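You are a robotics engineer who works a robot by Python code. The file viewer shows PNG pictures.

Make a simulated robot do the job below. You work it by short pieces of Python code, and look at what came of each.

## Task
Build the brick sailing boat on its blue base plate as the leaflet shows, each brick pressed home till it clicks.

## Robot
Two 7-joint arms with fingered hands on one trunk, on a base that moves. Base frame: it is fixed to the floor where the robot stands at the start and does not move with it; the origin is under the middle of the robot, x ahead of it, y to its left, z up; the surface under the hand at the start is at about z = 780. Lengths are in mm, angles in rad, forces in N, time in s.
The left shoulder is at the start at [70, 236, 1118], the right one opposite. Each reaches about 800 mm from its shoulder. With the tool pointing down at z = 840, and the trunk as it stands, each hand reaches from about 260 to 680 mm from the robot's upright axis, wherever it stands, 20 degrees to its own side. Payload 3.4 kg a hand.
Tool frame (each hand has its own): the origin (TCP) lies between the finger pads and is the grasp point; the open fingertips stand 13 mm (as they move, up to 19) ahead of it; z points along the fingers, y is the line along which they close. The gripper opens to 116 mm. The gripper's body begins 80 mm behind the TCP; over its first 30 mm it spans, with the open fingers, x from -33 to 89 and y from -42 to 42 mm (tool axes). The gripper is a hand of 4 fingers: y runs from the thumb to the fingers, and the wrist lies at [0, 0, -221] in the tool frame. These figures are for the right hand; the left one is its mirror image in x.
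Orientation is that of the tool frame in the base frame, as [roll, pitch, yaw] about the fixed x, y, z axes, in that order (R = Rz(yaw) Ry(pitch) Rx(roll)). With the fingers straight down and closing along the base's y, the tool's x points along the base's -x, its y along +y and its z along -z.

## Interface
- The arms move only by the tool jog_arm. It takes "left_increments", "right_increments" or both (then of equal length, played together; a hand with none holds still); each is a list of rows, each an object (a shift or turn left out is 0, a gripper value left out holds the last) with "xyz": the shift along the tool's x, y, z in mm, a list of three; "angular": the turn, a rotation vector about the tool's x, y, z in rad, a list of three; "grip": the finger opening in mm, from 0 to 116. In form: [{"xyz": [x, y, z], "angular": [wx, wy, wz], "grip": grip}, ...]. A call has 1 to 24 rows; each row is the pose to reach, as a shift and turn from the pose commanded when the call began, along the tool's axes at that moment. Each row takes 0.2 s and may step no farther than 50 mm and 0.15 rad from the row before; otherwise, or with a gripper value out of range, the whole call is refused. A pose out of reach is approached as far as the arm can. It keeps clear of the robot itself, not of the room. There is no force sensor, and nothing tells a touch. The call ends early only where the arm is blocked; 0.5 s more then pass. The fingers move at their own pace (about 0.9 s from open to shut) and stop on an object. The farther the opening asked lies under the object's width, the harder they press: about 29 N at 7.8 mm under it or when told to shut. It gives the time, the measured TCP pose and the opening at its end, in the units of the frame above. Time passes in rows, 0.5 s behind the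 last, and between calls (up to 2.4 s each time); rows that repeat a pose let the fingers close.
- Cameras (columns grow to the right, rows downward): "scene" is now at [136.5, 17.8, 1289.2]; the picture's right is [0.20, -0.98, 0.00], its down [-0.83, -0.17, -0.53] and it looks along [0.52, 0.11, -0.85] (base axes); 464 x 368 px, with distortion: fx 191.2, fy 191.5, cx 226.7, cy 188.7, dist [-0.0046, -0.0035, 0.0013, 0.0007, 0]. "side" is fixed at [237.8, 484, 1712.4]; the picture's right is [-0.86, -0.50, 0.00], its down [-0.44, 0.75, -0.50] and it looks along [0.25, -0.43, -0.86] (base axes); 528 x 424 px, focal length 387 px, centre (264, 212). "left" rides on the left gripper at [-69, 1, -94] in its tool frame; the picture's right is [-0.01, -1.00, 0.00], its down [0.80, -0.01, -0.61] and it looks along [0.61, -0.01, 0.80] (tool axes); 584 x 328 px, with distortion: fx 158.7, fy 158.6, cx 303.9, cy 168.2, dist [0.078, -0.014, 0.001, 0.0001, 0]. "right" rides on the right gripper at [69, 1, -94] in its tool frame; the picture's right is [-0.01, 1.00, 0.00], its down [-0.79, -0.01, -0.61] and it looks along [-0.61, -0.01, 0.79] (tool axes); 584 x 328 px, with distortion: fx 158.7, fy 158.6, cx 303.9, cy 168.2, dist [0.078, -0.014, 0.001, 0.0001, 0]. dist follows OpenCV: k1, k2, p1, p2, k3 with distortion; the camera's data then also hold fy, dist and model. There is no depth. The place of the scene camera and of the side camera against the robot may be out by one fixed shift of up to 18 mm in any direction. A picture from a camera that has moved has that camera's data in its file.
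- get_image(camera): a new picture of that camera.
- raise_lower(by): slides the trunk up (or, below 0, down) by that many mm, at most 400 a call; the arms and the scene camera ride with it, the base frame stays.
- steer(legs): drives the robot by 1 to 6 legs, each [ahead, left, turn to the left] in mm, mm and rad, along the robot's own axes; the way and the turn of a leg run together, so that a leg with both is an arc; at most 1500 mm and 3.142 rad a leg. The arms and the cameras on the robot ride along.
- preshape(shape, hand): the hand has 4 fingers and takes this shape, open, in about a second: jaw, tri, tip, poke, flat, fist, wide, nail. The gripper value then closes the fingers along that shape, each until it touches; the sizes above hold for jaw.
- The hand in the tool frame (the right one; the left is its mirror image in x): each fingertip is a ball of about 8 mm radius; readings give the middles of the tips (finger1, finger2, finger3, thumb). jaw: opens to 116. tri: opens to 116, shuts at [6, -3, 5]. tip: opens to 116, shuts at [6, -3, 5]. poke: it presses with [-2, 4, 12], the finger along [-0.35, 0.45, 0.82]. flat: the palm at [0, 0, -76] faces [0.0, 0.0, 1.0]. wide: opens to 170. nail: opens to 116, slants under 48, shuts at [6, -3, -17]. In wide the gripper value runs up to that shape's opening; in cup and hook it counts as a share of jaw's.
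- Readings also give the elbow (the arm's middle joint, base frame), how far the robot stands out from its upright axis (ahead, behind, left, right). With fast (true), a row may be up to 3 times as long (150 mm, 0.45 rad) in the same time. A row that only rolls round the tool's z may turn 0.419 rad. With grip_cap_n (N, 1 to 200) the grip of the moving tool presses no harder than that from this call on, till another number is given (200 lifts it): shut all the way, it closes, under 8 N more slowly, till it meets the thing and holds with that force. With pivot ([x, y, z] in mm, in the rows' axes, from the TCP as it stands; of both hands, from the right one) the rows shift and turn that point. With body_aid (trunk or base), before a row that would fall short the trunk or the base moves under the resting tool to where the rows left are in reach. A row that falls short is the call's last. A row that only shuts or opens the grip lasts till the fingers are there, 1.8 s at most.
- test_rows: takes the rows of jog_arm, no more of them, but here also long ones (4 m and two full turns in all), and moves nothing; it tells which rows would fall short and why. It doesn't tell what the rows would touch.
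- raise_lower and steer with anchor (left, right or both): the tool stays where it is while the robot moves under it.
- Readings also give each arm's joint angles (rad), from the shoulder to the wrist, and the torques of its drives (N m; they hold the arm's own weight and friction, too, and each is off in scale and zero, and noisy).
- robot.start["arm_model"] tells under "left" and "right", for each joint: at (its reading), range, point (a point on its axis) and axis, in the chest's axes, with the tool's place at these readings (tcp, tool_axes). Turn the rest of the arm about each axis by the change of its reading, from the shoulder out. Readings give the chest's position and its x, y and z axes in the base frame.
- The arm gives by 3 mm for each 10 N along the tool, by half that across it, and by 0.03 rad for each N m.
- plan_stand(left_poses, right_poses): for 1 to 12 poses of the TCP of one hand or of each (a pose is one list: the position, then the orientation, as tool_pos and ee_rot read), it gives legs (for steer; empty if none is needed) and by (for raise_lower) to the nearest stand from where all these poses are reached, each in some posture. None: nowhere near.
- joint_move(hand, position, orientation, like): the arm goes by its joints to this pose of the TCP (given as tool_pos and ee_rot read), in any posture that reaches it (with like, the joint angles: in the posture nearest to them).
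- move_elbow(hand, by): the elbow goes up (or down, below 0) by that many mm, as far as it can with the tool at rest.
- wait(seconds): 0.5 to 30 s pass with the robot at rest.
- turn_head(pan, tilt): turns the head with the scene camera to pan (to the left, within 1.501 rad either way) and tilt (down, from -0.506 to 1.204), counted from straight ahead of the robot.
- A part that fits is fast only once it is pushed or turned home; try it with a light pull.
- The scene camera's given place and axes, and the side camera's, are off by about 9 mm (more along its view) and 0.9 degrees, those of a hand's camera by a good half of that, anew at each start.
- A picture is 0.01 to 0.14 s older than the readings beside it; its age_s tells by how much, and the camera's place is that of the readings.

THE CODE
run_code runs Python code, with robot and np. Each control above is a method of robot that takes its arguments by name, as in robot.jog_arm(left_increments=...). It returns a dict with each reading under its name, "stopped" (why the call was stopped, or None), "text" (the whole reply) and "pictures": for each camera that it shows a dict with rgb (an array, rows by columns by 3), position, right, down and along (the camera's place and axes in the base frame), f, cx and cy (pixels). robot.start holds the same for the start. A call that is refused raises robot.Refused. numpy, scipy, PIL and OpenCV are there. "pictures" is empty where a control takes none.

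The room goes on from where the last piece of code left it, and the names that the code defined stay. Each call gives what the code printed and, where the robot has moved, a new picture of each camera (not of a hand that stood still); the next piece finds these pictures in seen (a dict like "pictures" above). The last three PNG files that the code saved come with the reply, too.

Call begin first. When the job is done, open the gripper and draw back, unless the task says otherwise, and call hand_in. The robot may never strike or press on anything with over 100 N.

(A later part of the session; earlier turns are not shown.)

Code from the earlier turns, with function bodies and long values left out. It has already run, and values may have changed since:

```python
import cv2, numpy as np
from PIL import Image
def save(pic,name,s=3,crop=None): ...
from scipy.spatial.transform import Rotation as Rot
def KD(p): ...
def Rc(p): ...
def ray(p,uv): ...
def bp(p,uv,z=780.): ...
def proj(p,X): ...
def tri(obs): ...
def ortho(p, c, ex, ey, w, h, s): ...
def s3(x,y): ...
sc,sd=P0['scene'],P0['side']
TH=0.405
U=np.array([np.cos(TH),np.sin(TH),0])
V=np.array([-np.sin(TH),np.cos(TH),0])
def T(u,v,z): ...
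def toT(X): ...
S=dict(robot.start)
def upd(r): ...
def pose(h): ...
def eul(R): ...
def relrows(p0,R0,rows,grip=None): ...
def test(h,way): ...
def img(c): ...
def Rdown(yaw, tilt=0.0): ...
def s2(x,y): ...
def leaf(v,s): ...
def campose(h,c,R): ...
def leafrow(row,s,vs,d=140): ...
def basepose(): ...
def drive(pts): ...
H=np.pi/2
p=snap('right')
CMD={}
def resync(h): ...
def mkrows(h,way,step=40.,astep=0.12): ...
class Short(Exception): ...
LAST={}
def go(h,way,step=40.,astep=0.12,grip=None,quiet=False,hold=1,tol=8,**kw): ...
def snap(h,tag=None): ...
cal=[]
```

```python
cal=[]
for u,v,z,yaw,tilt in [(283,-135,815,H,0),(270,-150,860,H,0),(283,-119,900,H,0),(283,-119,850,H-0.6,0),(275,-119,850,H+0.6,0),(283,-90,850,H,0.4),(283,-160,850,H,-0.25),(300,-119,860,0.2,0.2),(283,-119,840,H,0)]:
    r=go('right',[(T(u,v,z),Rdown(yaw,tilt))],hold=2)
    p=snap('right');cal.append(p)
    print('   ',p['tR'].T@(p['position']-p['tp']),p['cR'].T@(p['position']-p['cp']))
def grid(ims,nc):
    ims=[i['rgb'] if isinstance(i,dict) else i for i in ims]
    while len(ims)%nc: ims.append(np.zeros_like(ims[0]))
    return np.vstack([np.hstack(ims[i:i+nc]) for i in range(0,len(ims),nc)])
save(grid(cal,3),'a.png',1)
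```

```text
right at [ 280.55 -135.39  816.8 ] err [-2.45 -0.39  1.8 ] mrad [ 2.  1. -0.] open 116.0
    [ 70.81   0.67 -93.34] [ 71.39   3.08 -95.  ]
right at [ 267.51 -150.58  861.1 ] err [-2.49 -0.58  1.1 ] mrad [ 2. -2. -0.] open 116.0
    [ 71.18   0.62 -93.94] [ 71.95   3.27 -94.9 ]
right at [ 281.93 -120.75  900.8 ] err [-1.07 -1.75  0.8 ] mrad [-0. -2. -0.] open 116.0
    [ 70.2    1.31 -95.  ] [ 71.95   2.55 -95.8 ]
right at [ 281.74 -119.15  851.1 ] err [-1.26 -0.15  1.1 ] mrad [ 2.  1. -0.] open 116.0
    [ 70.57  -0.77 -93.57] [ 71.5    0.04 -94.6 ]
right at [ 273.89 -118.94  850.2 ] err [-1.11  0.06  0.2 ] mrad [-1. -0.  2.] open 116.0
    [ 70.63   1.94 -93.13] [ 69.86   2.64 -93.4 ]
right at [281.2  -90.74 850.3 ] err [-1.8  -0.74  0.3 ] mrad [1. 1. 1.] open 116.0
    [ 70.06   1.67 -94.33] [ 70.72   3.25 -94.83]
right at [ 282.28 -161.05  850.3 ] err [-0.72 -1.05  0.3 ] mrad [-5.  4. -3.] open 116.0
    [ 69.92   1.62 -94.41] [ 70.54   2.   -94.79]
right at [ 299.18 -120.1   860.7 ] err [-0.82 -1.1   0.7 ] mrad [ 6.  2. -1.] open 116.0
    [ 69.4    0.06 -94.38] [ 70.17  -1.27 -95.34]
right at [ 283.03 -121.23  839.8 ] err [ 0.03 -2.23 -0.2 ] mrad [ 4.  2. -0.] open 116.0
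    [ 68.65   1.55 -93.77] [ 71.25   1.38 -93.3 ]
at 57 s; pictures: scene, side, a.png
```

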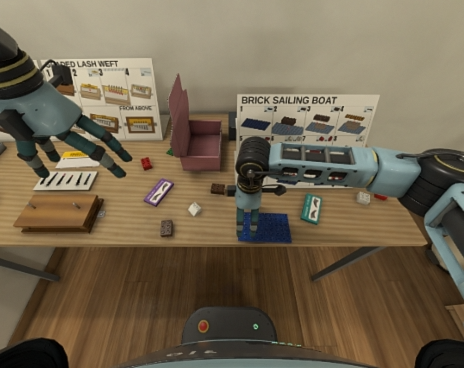

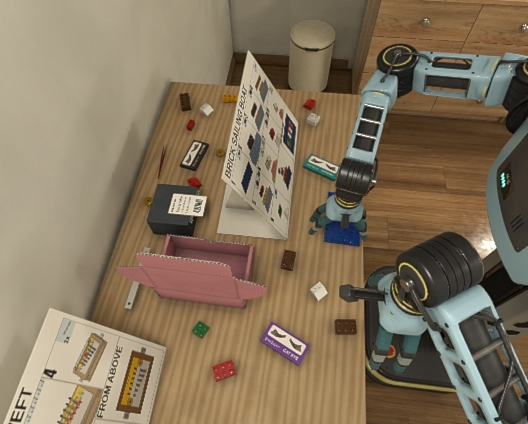

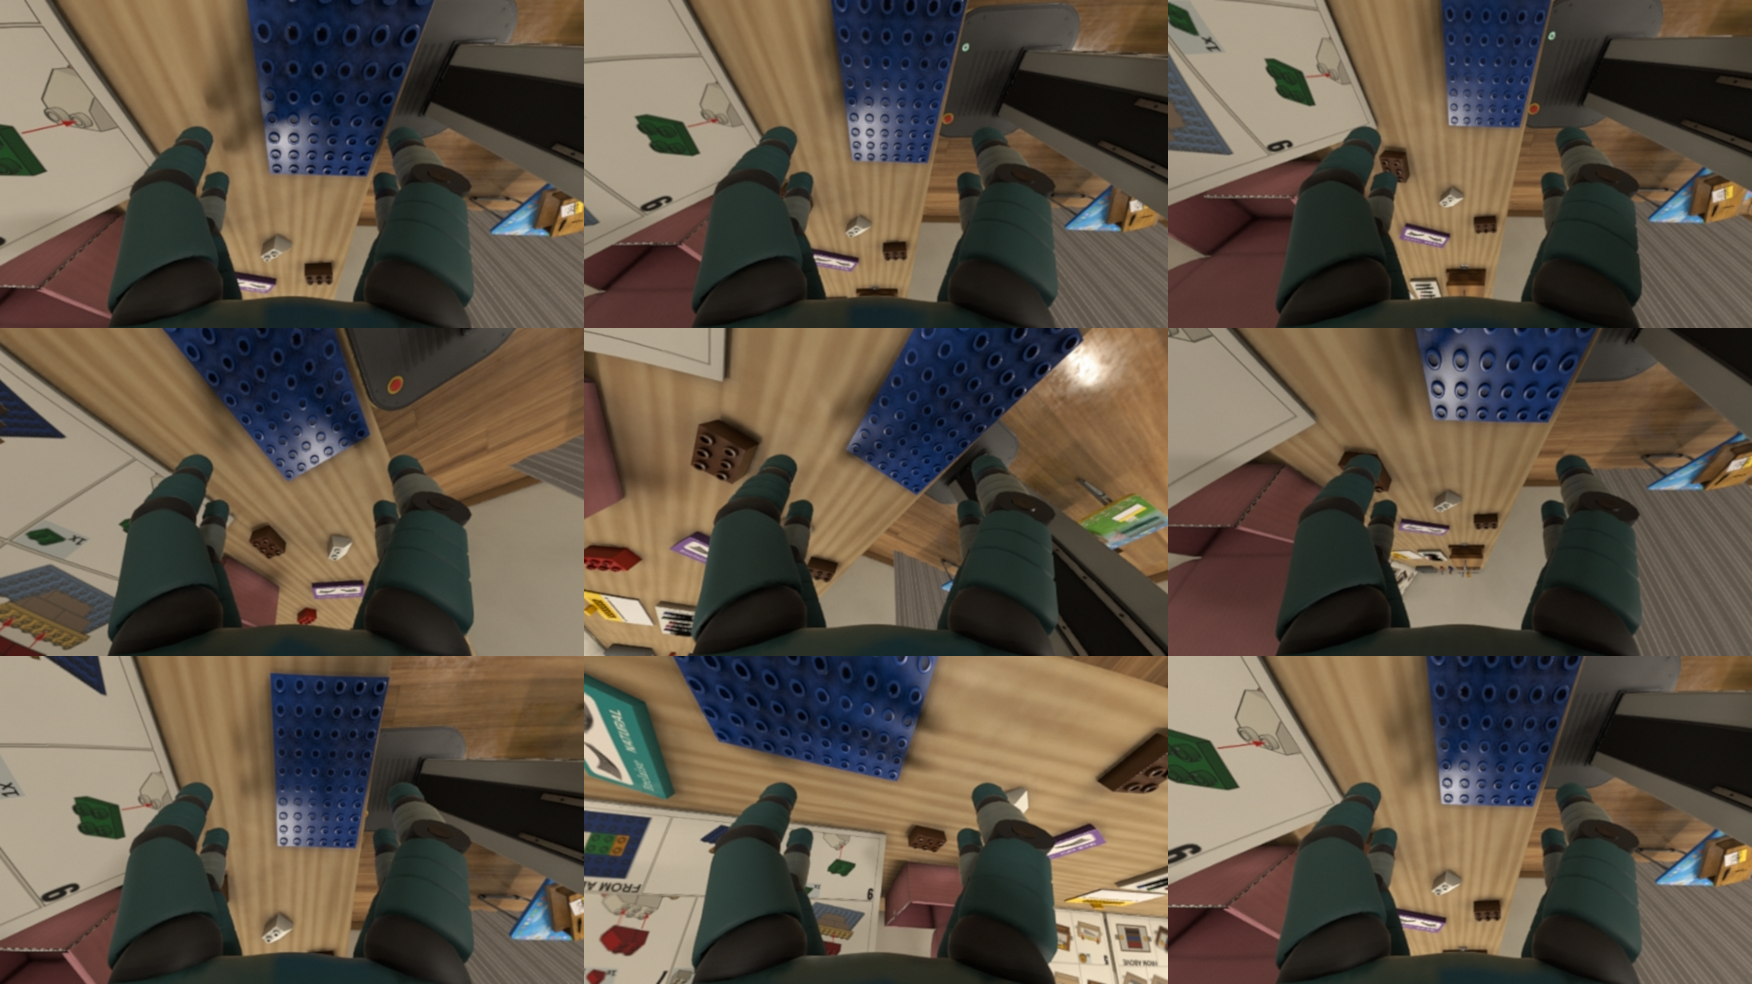

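```python
sd1=img('side')
a=ortho(sd,T(330,-150,786),-V,-U,500,300,3); b=ortho(sd1,T(330,-150,786),-V,-U,500,300,3)
Image.fromarray(np.vstack([a[::2,::2],b[::2,::2]])).save('a.png')
ims=[ortho(p,T(260,-180,786),-V,-U,240,160,2.4) for p in cal]
Image.fromarray(grid(ims,3)).save('b.png')
```

```text
at 57 s; pictures: a.png, b.png
```

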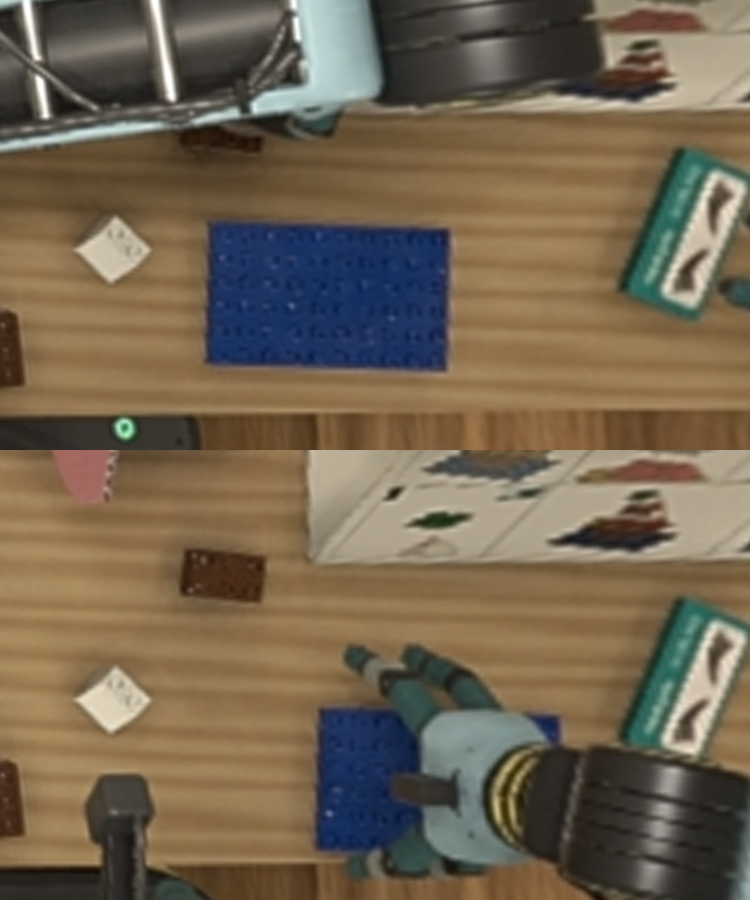

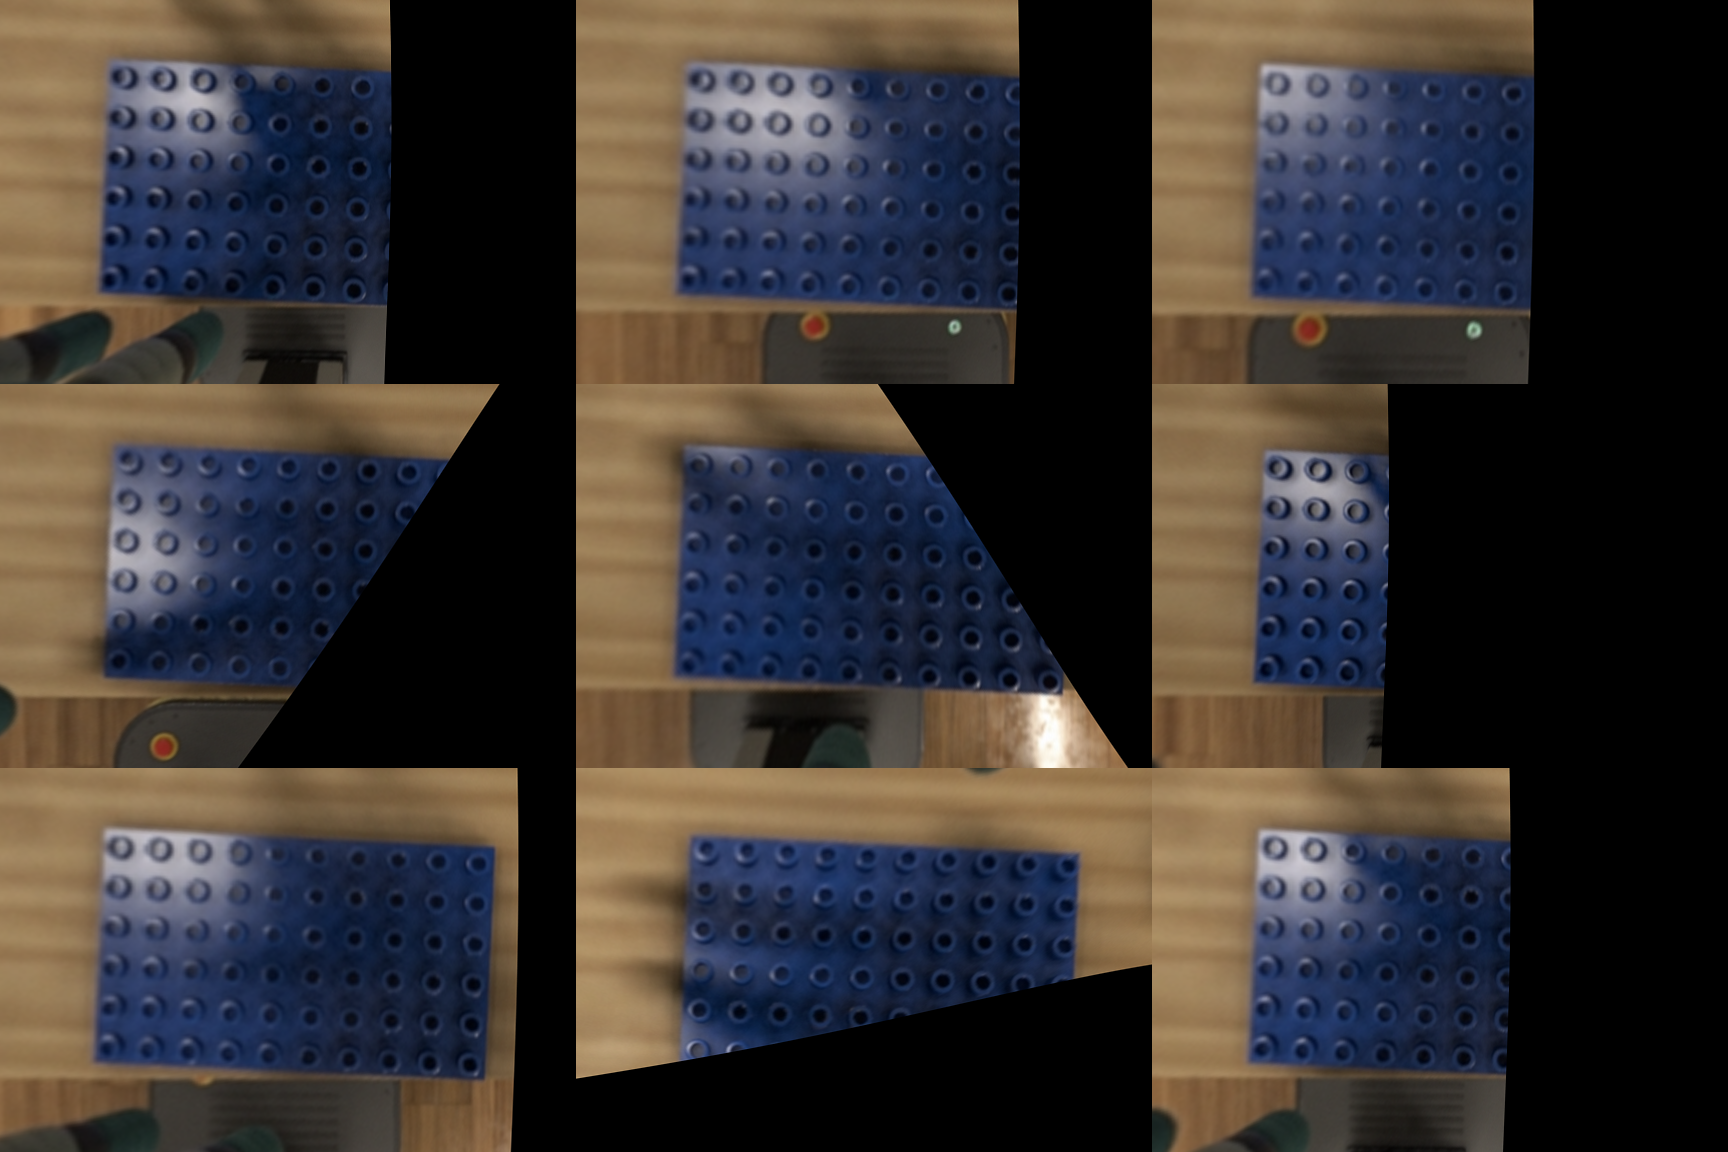

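```python
from scipy.optimize import least_squares
from scipy.spatial import ConvexHull
G=dict(P=16.,HB=19.2,HP=6.4,SH=3.6,SR=4.8,SI=3.2,GAP=0.1,LIP=3.6)
def M4(R,t):
    M=np.eye(4);M[:3,:3]=R;M[:3,3]=t;return M
def dM(x): return M4(Rot.from_rotvec(x[3:6]).as_matrix(),x[:3])
def ap(M,X): return np.asarray(X,float)@M[:3,:3].T+M[:3,3]
def inv(M): return M4(M[:3,:3].T,-M[:3,:3].T@M[:3,3])
def RZ(a): return Rot.from_euler('z',a).as_matrix()
def prism(prof,w):
    # prof: ccw polygon in (x,z); extruded along y by +-w
    n=len(prof);Vx=np.array([[x,y,z] for y in (-w,w) for x,z in prof]);pl=[]
    for i in range(n):
        a=np.array(prof[i]);b=np.array(prof[(i+1)%n]);d=b-a;nn=np.array([d[1],-d[0]]);nn/=np.linalg.norm(nn)
        pl.append([nn[0],0,nn[1],nn@a])
    pl+= [[0,-1,0,w],[0,1,0,w]]
    E=[]
    for i in range(n):
        j=(i+1)%n
        E+=[(i,j,i,n),(n+i,n+j,i,n+1),(i,n+i,(i-1)%n,i)]
    return Vx,np.array(pl,float),E
def mkbrick(nx,ny,h,slope=False):
    P=G['P'];a=nx*P/2-G['GAP'];w=ny*P/2-G['GAP']
    prof=[(-a,0),(a,0),(a,G['LIP']),(0,h),(-a,h)] if slope else [(-a,0),(a,0),(a,h),(-a,h)]
    Vx,pl,E=prism(prof,w)
    st=[((i-(nx-1)/2)*P,(j-(ny-1)/2)*P,h) for i in range(1 if slope else nx) for j in range(ny)]
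    return dict(V=Vx,pl=pl,E=E,st=np.array(st),h=h,nx=nx,ny=ny,slope=slope)
def models():
    HB,HP=G['HB'],G['HP']
    return dict(plate=mkbrick(10,6,HP),b4=mkbrick(4,2,HB),b3=mkbrick(3,2,HB),b2=mkbrick(2,2,HB),b1=mkbrick(1,2,HB),sl=mkbrick(2,2,HB,True),p8=mkbrick(8,2,HP),p2=mkbrick(2,2,HP))
MD=models()
def samples(m,c,ds=2.5,studs=0):
    # c: camera centre in the object's frame
    front=m['pl'][:,:3]@c-m['pl'][:,3]
    X=[];Tn=[];K=[]
    for k,(i,j,f,g) in enumerate(m['E']):
        if front[f]<=0 and front[g]<=0: continue
        a,b=m['V'][i],m['V'][j];L=np.linalg.norm(b-a)
        if L<5: continue
        n=max(1,int((L-3)/ds))
        for s in (1.5+(np.arange(n)+.5)*(L-3)/n)/L:
            X.append(a+(b-a)*s);Tn.append((b-a)/L);K.append(k)
    if studs:
        for s in m['st']:
            for r,kk in ((G['SR'],100),(G['SI'],101))[(0 if studs>1 else 1):]:
                for a in np.arange(10)*np.pi/5:
                    X.append(s+np.array([r*np.cos(a),r*np.sin(a),G['SH']]));Tn.append([-np.sin(a),np.cos(a),0]);K.append(kk)
    return np.array(X),np.array(Tn),np.array(K)
def occl(m,c,X,grow=0.):
    # is the segment c->X blocked by model m (all in its frame)?
    D=X-c;L=np.linalg.norm(D,axis=1)
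    n=m['pl'][:,:3];num=m['pl'][:,3]+grow-0.05-n@c;den=D@n.T
    with np.errstate(divide='ignore',invalid='ignore'):
        t=num/den
    t0=np.where(den<0,t,-np.inf).max(1);t1=np.where(den>0,t,np.inf).min(1)
    hit=(t0<t1)&(t0<1-0.3/L)&(t1>0)
    st=m['st'];r=G['SR']+grow+0.5
    o=c[:2]-st[:,:2];A=(D[:,:2]**2).sum(1)[:,None];B=D[:,:2]@o.T;C=(o**2).sum(1)[None]-r*r
    disc=B*B-A*C;sq=np.sqrt(np.maximum(disc,0));ta=(-B-sq)/A;tb=(-B+sq)/A
    za=(m['h']-c[2])/D[:,2];zb=(m['h']+G['SH']+grow-0.05-c[2])/D[:,2]
    lo=np.maximum(ta,np.minimum(za,zb)[:,None]);hi=np.minimum(np.minimum(tb,np.maximum(za,zb)[:,None]),(1-0.3/L)[:,None])
    return hit|((disc>0)&(lo<hi)&(hi>0)).any(1)
def cproj(p,Xc):
    K,D=KD(p);z=np.maximum(Xc[:,2],1e-3);x=Xc[:,0]/z;y=Xc[:,1]/z;r2=np.minimum(x*x+y*y,6)
    k=1+D[0]*r2+D[1]*r2**2
    return np.c_[K[0,0]*(x*k+2*D[2]*x*y+D[3]*(r2+2*x*x))+K[0,2],K[1,1]*(y*k+D[2]*(r2+2*y*y)+2*D[3]*x*y)+K[1,2]]
def capsule_occl(c,X,caps):
    hit=np.zeros(len(X),bool);D=X-c;L=np.linalg.norm(D,axis=1);Dn=D/L[:,None]
    for a,b,r in caps:
        for s in np.linspace(0,1,max(2,int(np.linalg.norm(b-a)/4))):
            q=a+(b-a)*s-c;t=np.clip(Dn@q,0,L)
            hit|=np.linalg.norm(Dn*t[:,None]-q,axis=1)<r
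    return hit
def fingercaps(tips,Mt):
    caps=[]
    for t in tips:
        sy=np.sign(t[1]) if abs(t[1])>1 else 1
        kn=np.array([t[0],t[1]+sy*6,t[2]-32]);ba=np.array([19*np.sign(t[0]),sy*28,-85.])
        caps+=[(ap(Mt,t),ap(Mt,kn),9.8),(ap(Mt,kn),ap(Mt,ba),13.)]
    return caps
def search(p,uv,nv,rng):
    if 'fl' not in p: p['fl']=p['rgb'].astype(np.float32)
    off=np.arange(-rng-1,rng+1.01,0.25);tv=np.c_[-nv[:,1],nv[:,0]]
    pr=0
    for s in (-1,0,1):
        q=(uv[:,None]+off[None,:,None]*nv[:,None]+s*tv[:,None]).astype(np.float32)
        pr=pr+cv2.remap(p['fl'],q[...,0],q[...,1],cv2.INTER_CUBIC,borderMode=cv2.BORDER_REPLICATE)/3
    g=np.linalg.norm(pr[:,4:]-pr[:,:-4],axis=2);o=off[2:-2]
    loc=(g[:,1:-1]>=g[:,:-2])&(g[:,1:-1]>=g[:,2:])
    sc_=np.where(loc,g[:,1:-1]*np.exp(-0.5*(o[1:-1]/(0.7*rng))**2),0)
    k=sc_.argmax(1)+1;i=np.arange(len(k))
    a,b,c=g[i,k-1],g[i,k],g[i,k+1]
    d=o[k]+0.25*np.clip(0.5*(a-c)/np.minimum(a-2*b+c,-1e-6),-1,1)
    w=np.clip((b-4)/20,0,1)*(sc_.max(1)>0)
    return d,w
def gather(p,C,objs,rng,caps=None,studs=0,ds=2.5):
    # C camera pose (world); objs: list of (model name, pose, fit?) -> list of measurements per object
    out=[];c=C[:3,3];Ci=inv(C);Hh,Ww=p['rgb'].shape[:2]
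    for k,(nm,M,use) in enumerate(objs):
        if not use: out.append(None);continue
        m=MD[nm];X,Tn,K=samples(m,ap(inv(M),c),ds,studs)
        Xw=ap(M,X);Xc=ap(Ci,Xw);uv=cproj(p,Xc)
        ok=(Xc[:,2]>20)&(uv[:,0]>3)&(uv[:,0]<Ww-4)&(uv[:,1]>3)&(uv[:,1]<Hh-4)&(np.abs(Xc[:,0])<2*Xc[:,2])
        for k2,(n2,M2,_) in enumerate(objs):
            Mi=inv(M2);ok&=~occl(MD[n2],ap(Mi,c),ap(Mi,Xw))
        if caps: ok&=~capsule_occl(c,Xw,caps)
        X,Tn,K,uv=X[ok],Tn[ok],K[ok],uv[ok]
        if len(X)==0: out.append(None);continue
        t2=cproj(p,ap(Ci@M,X+0.2*Tn))-uv;t2/=np.linalg.norm(t2,axis=1)[:,None]+1e-9
        nv=np.c_[-t2[:,1],t2[:,0]]
        d,w=search(p,uv,nv,rng)
        w=w*np.where(K>=100,0.4,1)
        out.append(dict(X=X,nv=nv,q=uv+d[:,None]*nv,w=w,K=K,uv=uv,d=d))
    return out
def eres(p,CM,me,sig=0.35):
    r=((cproj(p,ap(CM,me['X']))-me['q'])*me['nv']).sum(1)/sig
    return me['w']*np.sign(r)*np.sqrt(2*np.log1p(r*r/2))
def overlay(p,C,objs,s=6,crop=None,caps=None,studs=2,pad=12,gam=0.7):
    me=gather(p,C,objs,1.5,caps,studs,ds=1.5)
    if crop is None:
        al=np.vstack([m['uv'] for m in me if m]);Hh,Ww=p['rgb'].shape[:2]
        crop=(max(0,int(al[:,0].min())-pad),max(0,int(al[:,1].min())-pad),min(Ww,int(al[:,0].max())+pad),min(Hh,int(al[:,1].max())+pad))
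    x0,y0,x1,y1=crop
    im=(255*(p['rgb'][y0:y1,x0:x1]/255.)**gam).astype(np.uint8)
    im=cv2.resize(im,None,fx=s,fy=s,interpolation=cv2.INTER_CUBIC)
    for m in me:
        if m:
            for uv in m['uv']:
                cv2.circle(im,(int(((uv[0]-x0+.5)*s-.5)*8),int(((uv[1]-y0+.5)*s-.5)*8)),8,(0,255,0),-1,cv2.LINE_AA,3)
    return im
def Cgiven(p): return M4(Rc(p),p['position'])
def Mtool(p): return M4(p['tR'],p['tp'])
def Pobj(u,v,z,yaw):  # object x axis at yaw from the table's right (-V) direction
    return M4(RZ(TH-H+yaw),T(u,v,z))
def hcat(ims):
    h=max(i.shape[0] for i in ims)
    return np.hstack([np.pad(i,((0,h-i.shape[0]),(0,4),(0,0))) for i in ims])
def wr(im,n): Image.fromarray(im).save(n)
# per-view PnP of the plate
MP=Pobj(260,-178,780,-0.045)
pn=[]
for p in cal:
    C=Cgiven(p);M=MP.copy();caps=fingercaps(p['tips'],Mtool(p))
    for rng,st,sg in ((7,0,2),(4,0,1),(2,1,.5),(1.5,1,.35),(1.5,1,.35)):
        me=gather(p,C,[('plate',M,1)],rng,caps,st)[0]
        f=lambda x:np.r_[eres(p,inv(C)@M@dM(x),me,sg),x[:3]/5,x[3:]/np.array([.01,.01,.05])]
        x=least_squares(f,np.zeros(6),x_scale=[1,1,1,.01,.01,.01]).x;M=M@dM(x)
    pn.append(inv(C)@M)
    print(toT(M[:3,3]),(Rot.from_matrix(MP[:3,:3].T@M[:3,:3]).as_rotvec()*1000).round(),np.median(np.abs(me['d'][me['K']<100])),np.median(np.abs(me['d'][me['K']>=100])))
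wr(hcat([overlay(cal[i],np.eye(4),[('plate',pn[i],1)],5) for i in (0,6)]),'a.png')
```

```text
[ 260.83 -182.79  776.74] [ -6.  23. -11.] 0.23107518814504147 0.6984086520969868
[ 262.   -185.68  781.63] [12.  2. -1.] 0.1806635446846485 0.4944933741353452
[ 261.11 -184.64  782.74] [24.  6. -3.] 0.08816753327846527 0.4977846217370825
[ 261.97 -186.44  782.33] [11. -1. -4.] 0.1241598092019558 0.6253431737422943
[ 257.19 -178.92  771.53] [ 7. -4. -1.] 0.16378551721572876 0.6998675018548965
[ 260.58 -185.58  780.68] [-1.  5.  0.] 0.11141625791788101 0.4254875183105469
[ 262.51 -183.35  782.48] [-1.  4. -1.] 0.15831049159169197 0.6186617389321327
[ 264.16 -183.95  773.37] [ 4. -1. -2.] 0.1307193599641323 0.6499442085623741
[ 262.13 -183.97  782.09] [12.  5. -2.] 0.13321515172719955 0.5375325232744217
at 57 s; pictures: a.png
```

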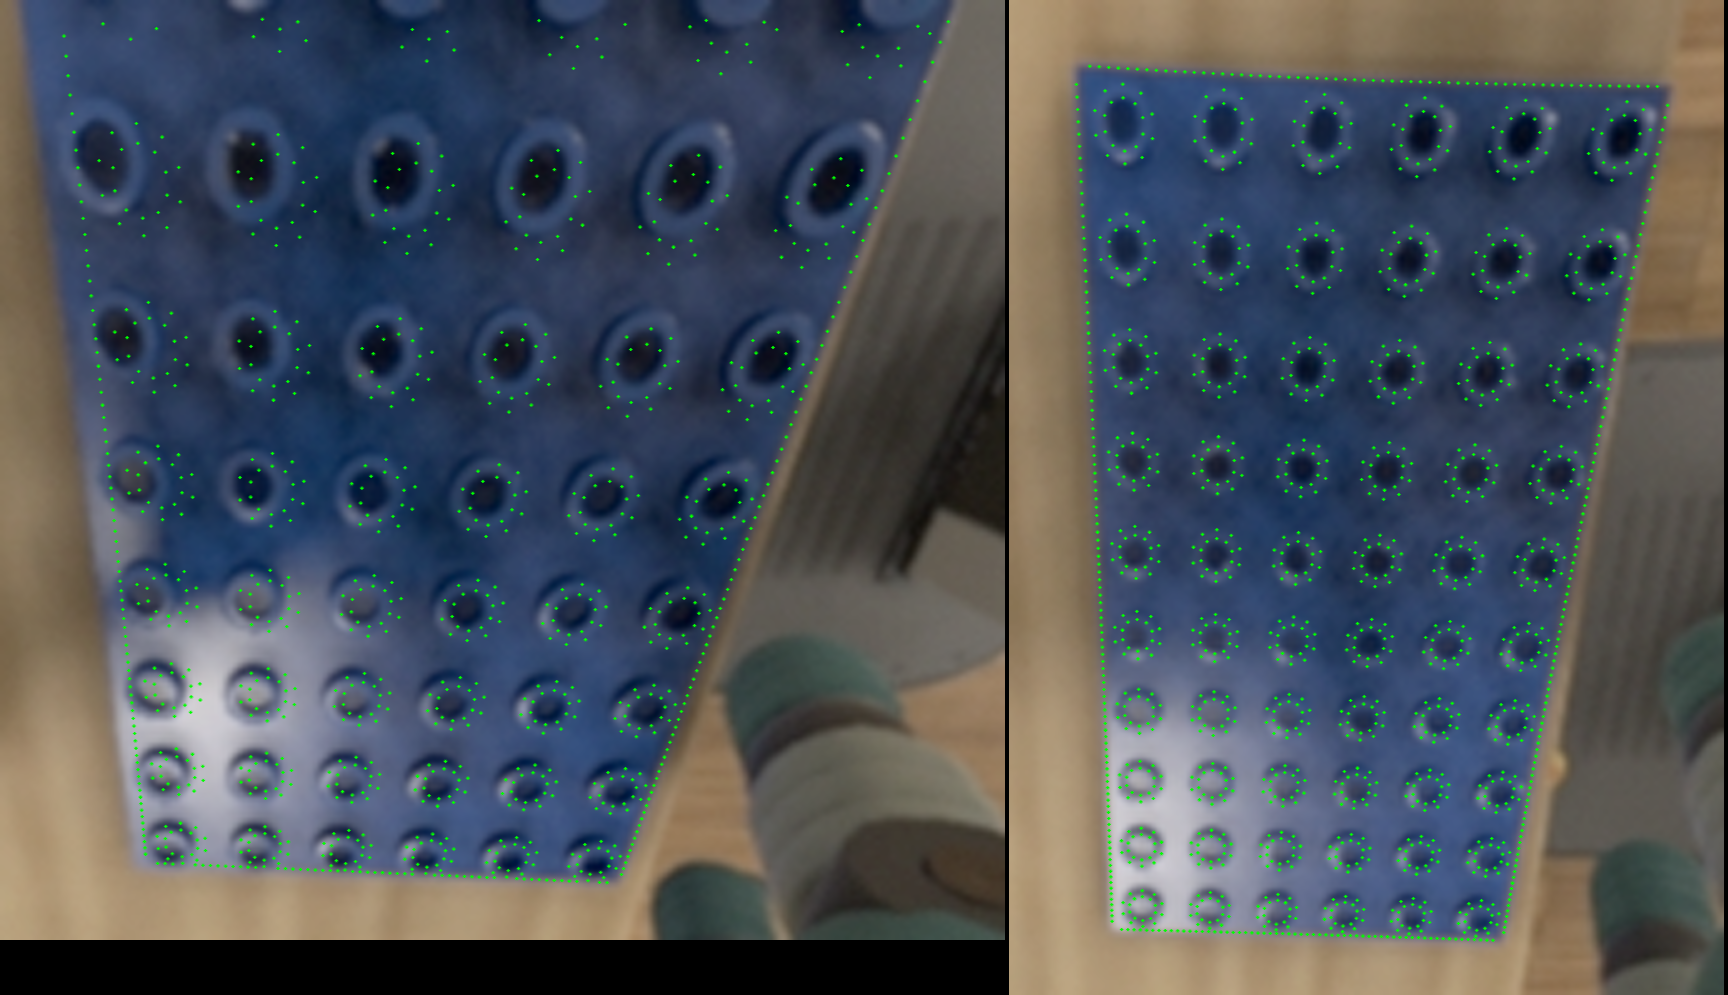

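```python
G.update(SI=2.8,SR=4.7);MD=models()
HE0={h:np.mean([inv(Mtool(p))@Cgiven(p) for p in cal],0) for h in ['right']}
u_,s_,vt_=np.linalg.svd(HE0['right'][:3,:3]);HE0['right'][:3,:3]=u_@vt_
print(HE0['right'])
MP=Pobj(262,-184.5,782,-0.047)
def pnp(p,C,objs,sched=((4,0,1),(2.5,0,.6),(1.5,1,.35),(1.5,1,.35)),pri=(5,.02)):
    caps=fingercaps(p['tips'],Mtool(p));C=C.copy()
    for rng,st,sg in sched:
        me=gather(p,C,objs,rng,caps,st)
        f=lambda x:np.concatenate([eres(p,inv(C@dM(x))@o[1],m,sg) for o,m in zip(objs,me) if m]+[x[:3]/pri[0],x[3:]/pri[1]])
        x=least_squares(f,np.zeros(6),x_scale=[1,1,1,.01,.01,.01]).x;C=C@dM(x)
    return C,me
Cs=[];mes=[]
for p in cal:
    C,me=pnp(p,Cgiven(p),[('plate',MP,1)]);Cs.append(C);mes.append(me[0]);me=me[0]
    M=Cgiven(p)@inv(C)@MP
    print(toT(M[:3,3]),(Rot.from_matrix(MP[:3,:3].T@M[:3,:3]).as_rotvec()*1000).round(),np.median(np.abs(me['d'][me['K']<100])),np.median(np.abs(me['d'][me['K']>=100])))
def calib(cal,mes,HE,MP,base):
    n=len(cal)
    def un(x): return HE@dM(x[:6]),MP@dM(x[6:12]),x[12:12+6*n].reshape(n,6),x[-2:]
    def f(x):
        he,mp,dv,e=un(x);r=[]
        for p,me,d in zip(cal,mes,dv):
            m2=dict(me);X=me['X'].copy();X[me['K']>=100,2]+=e[0];m2['X']=X*(1+e[1])
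            r+= [0.4*eres(p,inv(base(p)@dM(d)@he)@mp,m2),d[:3]/0.6,d[3:]/0.003]
        return np.concatenate(r+[x[:3]/5,x[3:6]/.015,x[9:11]/.002,[e[1]/.01]])
    x0=np.zeros(14+6*n)
    for i,(p,C) in enumerate(zip(cal,Cs)):
        D=inv(base(p))@C@inv(HE);x0[12+6*i:18+6*i]=np.r_[D[:3,3],Rot.from_matrix(D[:3,:3]).as_rotvec()]
    s=least_squares(f,x0,x_scale='jac');he,mp,dv,e=un(s.x)
    print('cost',s.cost,'he',he[:3,3],s.x[3:6]*1000,'plate',toT(mp[:3,3]),s.x[9:12]*1000,'e',e[0],e[1]*100);print(np.c_[dv[:,:3],dv[:,3:]*1000])
    return he,mp
he1,mp1=calib(cal,mes,HE0['right'],MP,Mtool)
he2,mp2=calib(cal,mes,HE0['right'],MP,lambda p:M4(p['cR'],p['cp']))
he3,mp3=calib(cal,mes,HE0['right'],MP,lambda p:Cgiven(p)@inv(HE0['right']))
```

```text
[[ -0.01  -0.8   -0.61  70.16]
 [  1.    -0.01  -0.     0.96]
 [ -0.    -0.61   0.8  -93.99]
 [  0.     0.     0.     1.  ]]
[ 263.18 -185.16  781.95] [ 8. -2.  3.] 0.10574747249484062 0.3934294730424881
[ 262.05 -185.43  781.67] [ 6. -3.  2.] 0.11486503481864929 0.4329034686088562
[ 261.2  -184.44  782.9 ] [16. -3.  2.] 0.07618042454123497 0.3622898496687412
[ 262.11 -186.47  782.54] [-2. -2. -0.] 0.15181966125965118 0.3860004022717476
[ 263.13 -183.91  782.01] [16. -7.  3.] 0.14335285499691963 0.2818674761801958
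[ 260.57 -185.42  781.59] [-2. -9.  2.] 0.11853199452161789 0.3265712261199951
[ 262.47 -183.4   782.56] [1. 6. 1.] 0.11096974462270737 0.43607954680919647
[ 258.6  -185.8   782.77] [-11.   7.   3.] 0.1344984658062458 0.32605813071131706
[ 262.21 -183.71  782.26] [ 8. -2.  1.] 0.09997770190238953 0.3166569173336029
cost 72.4712119335998 he [ 67.64   2.44 -91.76] [ -0.04   6.9  -10.83] plate [ 261.01 -182.35  780.47] [ 1.11  0.35 14.59] e 1.053004099762642 -0.4306579521908856
[[ 0.05  0.19  0.23  0.02 -0.1   0.18]
 [ 0.36 -0.93 -0.27  1.48  0.42 -0.77]
 [-0.1  -0.35 -0.31  0.31 -0.36 -0.67]
 [ 0.29  0.08  0.51 -0.28  0.38 -0.42]
 [ 0.3   0.37  0.2  -0.14 -0.82  1.16]
 [-0.15 -0.49 -0.19  0.61  0.71  0.31]
 [-0.01  0.42 -0.32 -0.8   0.93 -0.5 ]
 [ 0.08 -0.05  0.24  0.55  0.13 -0.63]
 [-0.86  0.77 -0.08 -1.66 -1.26  0.89]]
cost 75.74687170286873 he [ 67.87   2.26 -91.11] [  0.48   9.21 -10.68] plate [ 262.23 -181.79  778.78] [ 0.92 -0.51 16.36] e 1.0241115685319047 -0.17463483951194905
[[-0.42  1.25 -0.7  -1.3  -0.79  0.25]
 [ 0.07 -0.15 -0.64 -0.01 -0.38 -0.71]
 [ 0.46 -0.75 -0.37  1.57  1.25 -1.27]
 [-0.3   0.35  0.11 -0.56 -0.31 -0.76]
 [-0.27 -0.17  0.54  1.29 -1.81 -0.15]
 [ 0.11  0.04  0.07  0.11  0.63  0.32]
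 [ 0.21  0.05 -0.07 -0.81  2.94  1.29]
 [-0.09 -0.24  0.36 -0.8  -0.4   0.75]
 [ 0.2  -0.35  0.74  0.53 -1.11 -0.26]]
cost 75.7626323744371 he [ 69.42   2.33 -90.72] [  0.72   6.84 -10.  ] plate [ 260.73 -184.26  777.87] [ 0.96 -0.27 13.75] e 1.0564926335174238 0.49221582205377
[[-0.39  0.77 -0.1  -0.95 -0.37  1.41]
 [-0.4  -0.34 -0.48  0.22 -1.05 -0.11]
 [ 0.18 -0.67  0.16  1.65  0.4  -0.22]
 [-0.06  1.03  0.22 -1.77  0.22 -0.42]
 [-0.58  0.32 -0.58 -0.49 -2.48  0.9 ]
 [ 0.1  -0.79 -0.32  0.9   0.95 -0.74]
 [ 0.3  -0.33  0.51  1.32  1.84 -0.47]
 [-0.04 -0.06  0.5  -0.5  -0.66 -0.37]
 [ 0.87  0.08  0.13 -0.31  1.13 -0.43]]
at 57 s; pictures: none, as the robot has not moved
```

```python
G.update(SH=4.5);MD=models()
def tipsover(p,he,s=8,r=8):
    x0,y0,x1,y1=(165,115,440,215)
    im=(255*(p['rgb'][y0:y1,x0:x1]/255.)**0.6).astype(np.uint8);im=cv2.resize(im,None,fx=s,fy=s,interpolation=cv2.INTER_CUBIC)
    for t in p['tips']:
        c=ap(inv(he),t);d=np.linalg.norm(c);n=c/d;a=np.cross(n,[0,1,0]);a/=np.linalg.norm(a);b=np.cross(n,a)
        an=np.linspace(0,2*np.pi,36)[:,None]
        X=c*(1-r*r/d/d)+r*np.sqrt(1-r*r/d/d)*(np.cos(an)*a+np.sin(an)*b)
        for uv in cproj(p,X): cv2.circle(im,(int((uv[0]-x0+.5)*s),int((uv[1]-y0+.5)*s)),1,(255,0,0),-1)
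    return im
wr(np.vstack([tipsover(cal[7],he1,6),tipsover(cal[7],HE0['right'],6)]),'a.png')
print(cal[7]['tips'],cal[0]['tips'])
```

```text
[[ 19.2  66.2   4.9]
 [-18.8  66.1   5.7]
 [-19.6 -65.8   5. ]
 [ 18.4 -65.9   5. ]] [[ 19.2  66.2   4.9]
 [-18.8  66.1   5.7]
 [-19.6 -65.8   5. ]
 [ 18.4 -65.9   5. ]]
at 57 s; pictures: a.png
```

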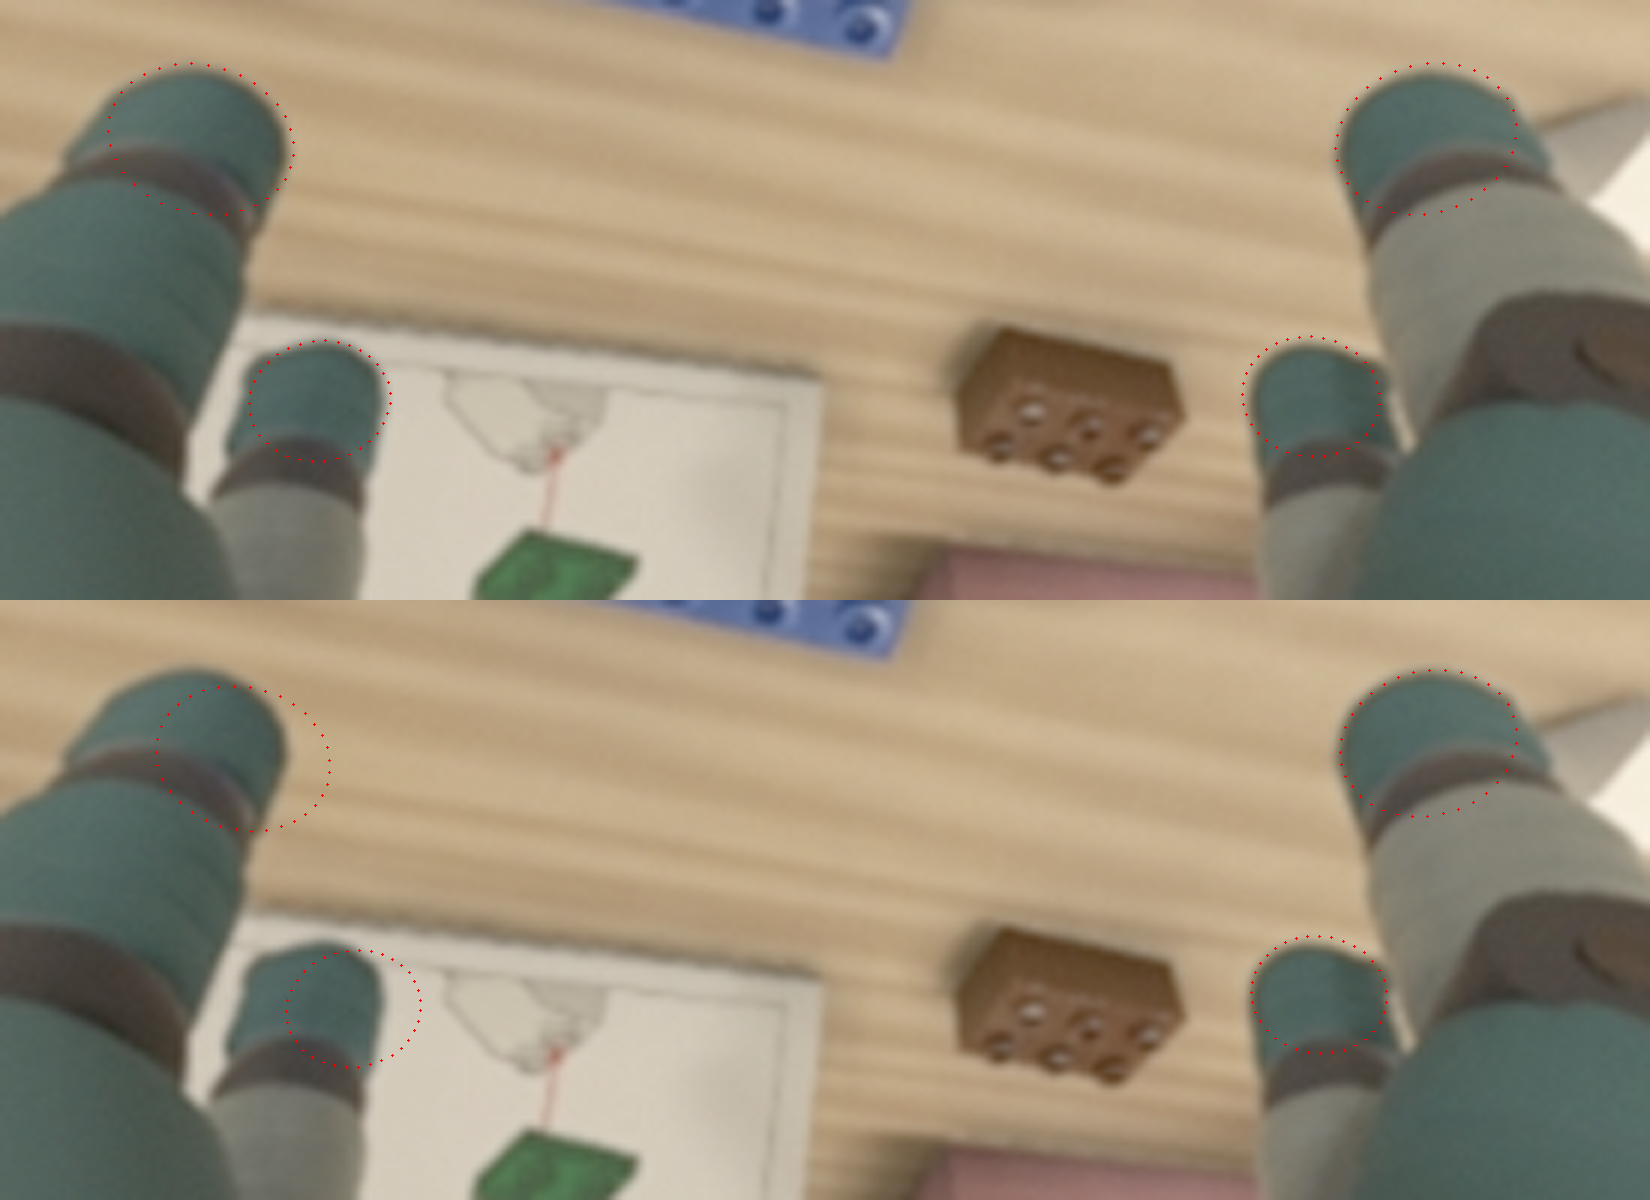

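```python
import time
HE={'right':he1}
def Cam(p): return Mtool(p)@HE[p['hand']] if p.get('hand') in HE else Cgiven(p)
go('right',[(T(283,-119,900),Rdown(H))])
def grip(h,g,cap=None,n=1):
    kw={} if cap is None else dict(grip_cap_n=cap)
    r=upd(robot.jog_arm(**{h+'_increments':[{'grip':float(g)}]*n},**kw))
    print('grip',S[h+'_opening'],S[h+'_fingertips']);return r
ims=[]
for sh in ('tri','tip','nail','jaw'):
    upd(robot.preshape(shape=sh,hand='right'));print(sh,S['right_fingertips'])
    for g in (46,32,16):
        grip('right',g)
        if g==32: ims.append(snap('right'))
save(grid(ims,2),'a.png',1.5)
print(toT(pose('right')[0]))
```

```text
right at [ 282.07 -119.4   897.9 ] err [-0.93 -0.4  -2.1 ] mrad [ 4.  2. -0.] open 116.0
tri [[19.2, 66.2, 4.9], [-18.8, 66.1, 5.7], [-19.6, -65.8, 5.0], [18.4, -65.9, 5.0]]
grip 46.4 [[18.7, 30.9, 5.2], [-19.2, 31.6, 5.1], [-19.3, -31.7, 5.1], [19.0, -30.7, 3.8]]
grip 26.4 [[19.3, 13.9, 1.2], [-19.1, 13.7, 1.7], [-19.2, -14.3, 1.0], [19.2, -16.9, 1.8]]
grip 14.9 [[19.1, 12.7, 3.0], [-18.9, 11.9, 3.1], [-19.0, -12.2, 2.2], [19.0, -13.8, 4.2]]
tip [[19.4, 63.5, 5.3], [-18.9, 64.0, 5.1], [-18.8, -63.9, 5.3], [19.6, -64.8, 4.7]]
grip 44.3 [[18.6, 29.1, 5.2], [-18.9, 30.5, 5.0], [-18.6, -29.9, 4.8], [18.4, -31.0, 6.4]]
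grip 30.7 [[19.1, 23.2, 5.0], [-19.0, 22.5, 4.5], [-19.3, -23.0, 5.6], [19.3, -24.2, 5.6]]
grip 16.1 [[20.2, 13.3, 2.8], [-18.7, 13.4, 2.4], [-18.4, -13.0, 3.0], [19.1, -15.4, 4.1]]
nail [[19.1, 64.0, 6.1], [-18.1, 63.7, 5.8], [-18.0, -64.0, 5.9], [19.1, -65.3, 6.0]]
grip 47.2 [[18.9, 27.9, -13.8], [-19.3, 28.1, -14.4], [-18.6, -27.2, -13.3], [19.4, -28.9, -13.8]]
grip 31.8 [[19.0, 22.8, -18.0], [-18.9, 23.3, -18.2], [-19.6, -23.4, -18.1], [19.0, -24.2, -18.8]]
grip 15.2 [[19.5, 14.8, -17.9], [-18.9, 15.1, -18.1], [-19.1, -15.4, -18.2], [18.6, -15.4, -17.7]]
jaw [[19.2, 64.1, 4.2], [-19.2, 62.4, 4.8], [-18.8, -62.8, 4.9], [19.6, -64.6, 5.7]]
grip 46.1 [[19.0, 30.8, 5.2], [-19.3, 31.2, 5.3], [-18.5, -31.5, 6.4], [18.9, -31.6, 4.3]]
grip 29.2 [[18.5, 18.2, 2.2], [-18.5, 17.8, 2.7], [-18.5, -18.8, 2.7], [19.1, -20.5, 3.3]]
grip 16.2 [[18.5, 15.4, 3.7], [-19.2, 15.3, 4.1], [-19.0, -15.3, 4.2], [18.9, -16.0, 4.0]]
[ 282.03 -119.49  897.8 ]
at 78 s; pictures: scene, right, side, a.png
```

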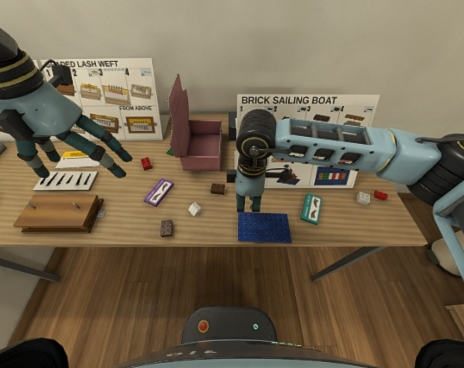

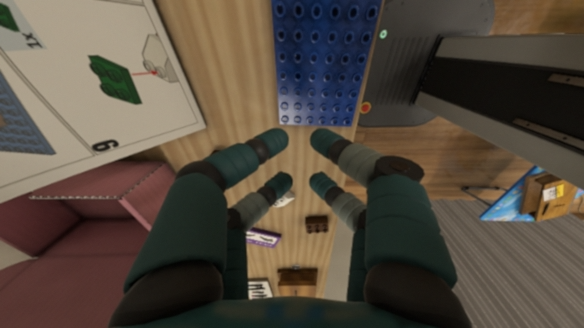

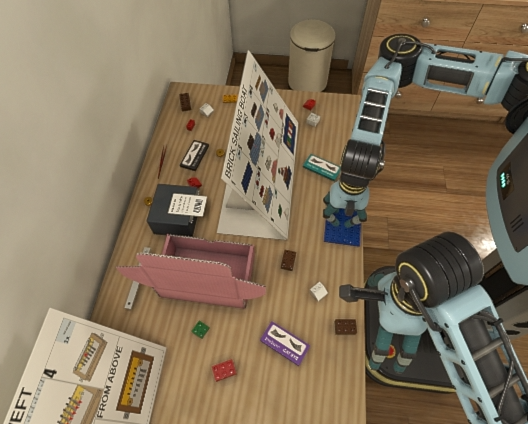

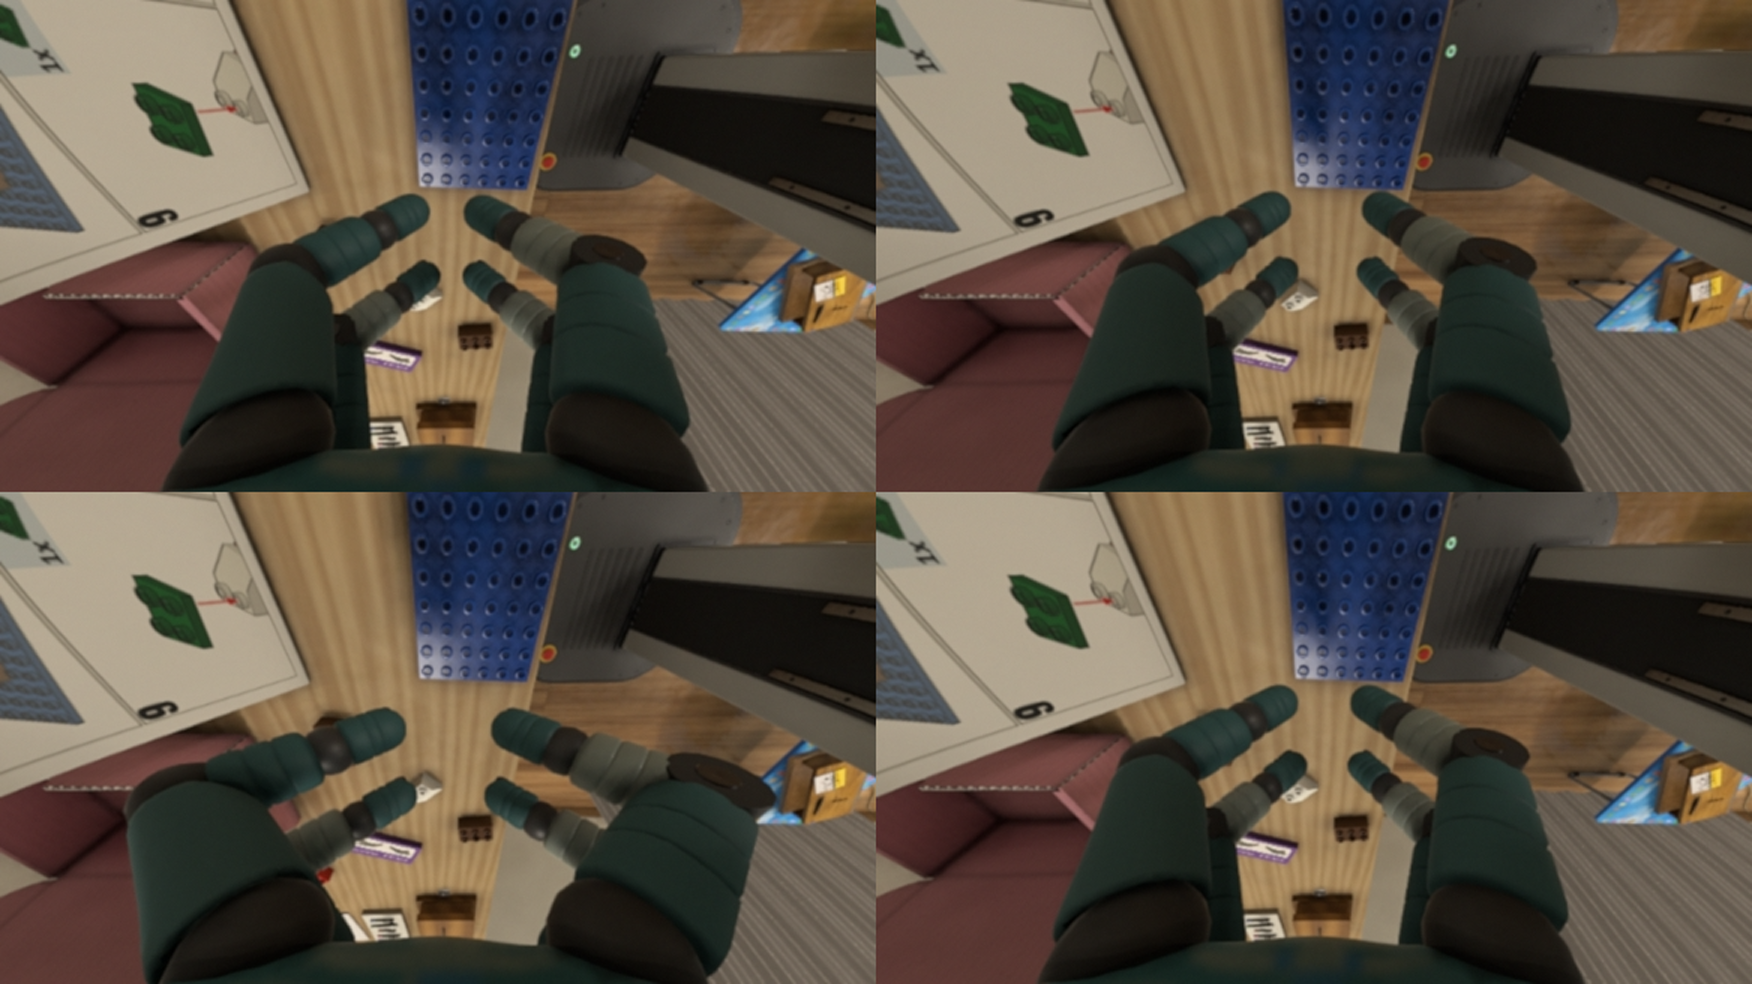

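```python
grip('right',60)
grip('right',116)
go('right',[(T(310,10,870),Rdown(H))]);v1=snap('right')
go('right',[(T(270,90,870),Rdown(H))]);v2=snap('right')
def corr(p):
    q=dict(p);C=Cam(p);q['position']=C[:3,3];q['right'],q['down'],q['along']=C[:3,0],C[:3,1],C[:3,2];return q
def top(p,u,v,z=799,w=160,h=160,s=4,gam=0.75):
    im=ortho(corr(p),T(u,v,z),-V,-U,w,h,s);im=(255*(im/255.)**gam).astype(np.uint8)
    for k in range(int(np.ceil((v-w/2)/20)),int((v+w/2)//20)+1):
        x=int((v-k*20+w/2)*s);cv2.line(im,(x,0),(x,8),(255,255,0),1);cv2.putText(im,str(k*20),(x-14,20),0,0.4,(255,255,0),1)
        for j in range(int(np.ceil((u-h/2)/20)),int((u+h/2)//20)+1): cv2.circle(im,(x,int((u-j*20+h/2)*s)),1,(0,255,255),-1)
    for j in range(int(np.ceil((u-h/2)/20)),int((u+h/2)//20)+1):
        y=int((u-j*20+h/2)*s);cv2.line(im,(0,y),(8,y),(255,255,0),1);cv2.putText(im,str(j*20),(10,y+4),0,0.4,(255,255,0),1)
    return im
wr(hcat([top(v1,350,0,799,180,200),top(v2,270,80,799,180,200)]),'a.png')
```

```text
grip 59.4 [[18.6, 37.0, 6.1], [-18.7, 37.5, 3.4], [-18.9, -38.6, 5.2], [19.2, -37.4, 5.1]]
grip 115.6 [[18.7, 66.3, 5.0], [-18.4, 64.3, 4.7], [-19.7, -65.1, 5.3], [18.2, -66.5, 5.2]]
right at [311.22   9.76 869.7 ] err [ 1.22 -0.24 -0.3 ] mrad [-1.  2. -0.] open 115.7
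SHORT [278.93  72.24 870.7 ] [  8.93 -17.76   0.7 ] [-0.  0. -0.] time: 82.6
left_tool_pos: [149.4, 262.7, 1094.0]
left_ee_rot: [-3.14, -0.002, -2.737]
left_opening: 116.0
left_shape: jaw
left_fingertips: [[-19.5, 66.8, 4.8], [19.3, 65.8, 5.0], [18.9, -66.4, 5.5], [-18.7, -66.5, 5.0]]
left_joint angles: [1.632, 1.157, -1.093, 2.091, 1.88, -2.016, 2.58]
left_joint 
Traceback (most recent call last):
  File "code18", line 5, in <module>
    go('right',[(T(270,90,870),Rdown(H))]);v2=snap('right')
    ~~^^^^^^^^^^^^^^^^^^^^^^^^^^^^^^^^^^^^
  File "code11", line 27, in go
    print('SHORT',toT(p),toT(p-p0),ea,r['text'][:300]); CMD[h]=(p,R); raise Short()
                                                                      ^^^^^^^^^^^^^
Short
at 83 s; pictures: scene, right, side
```

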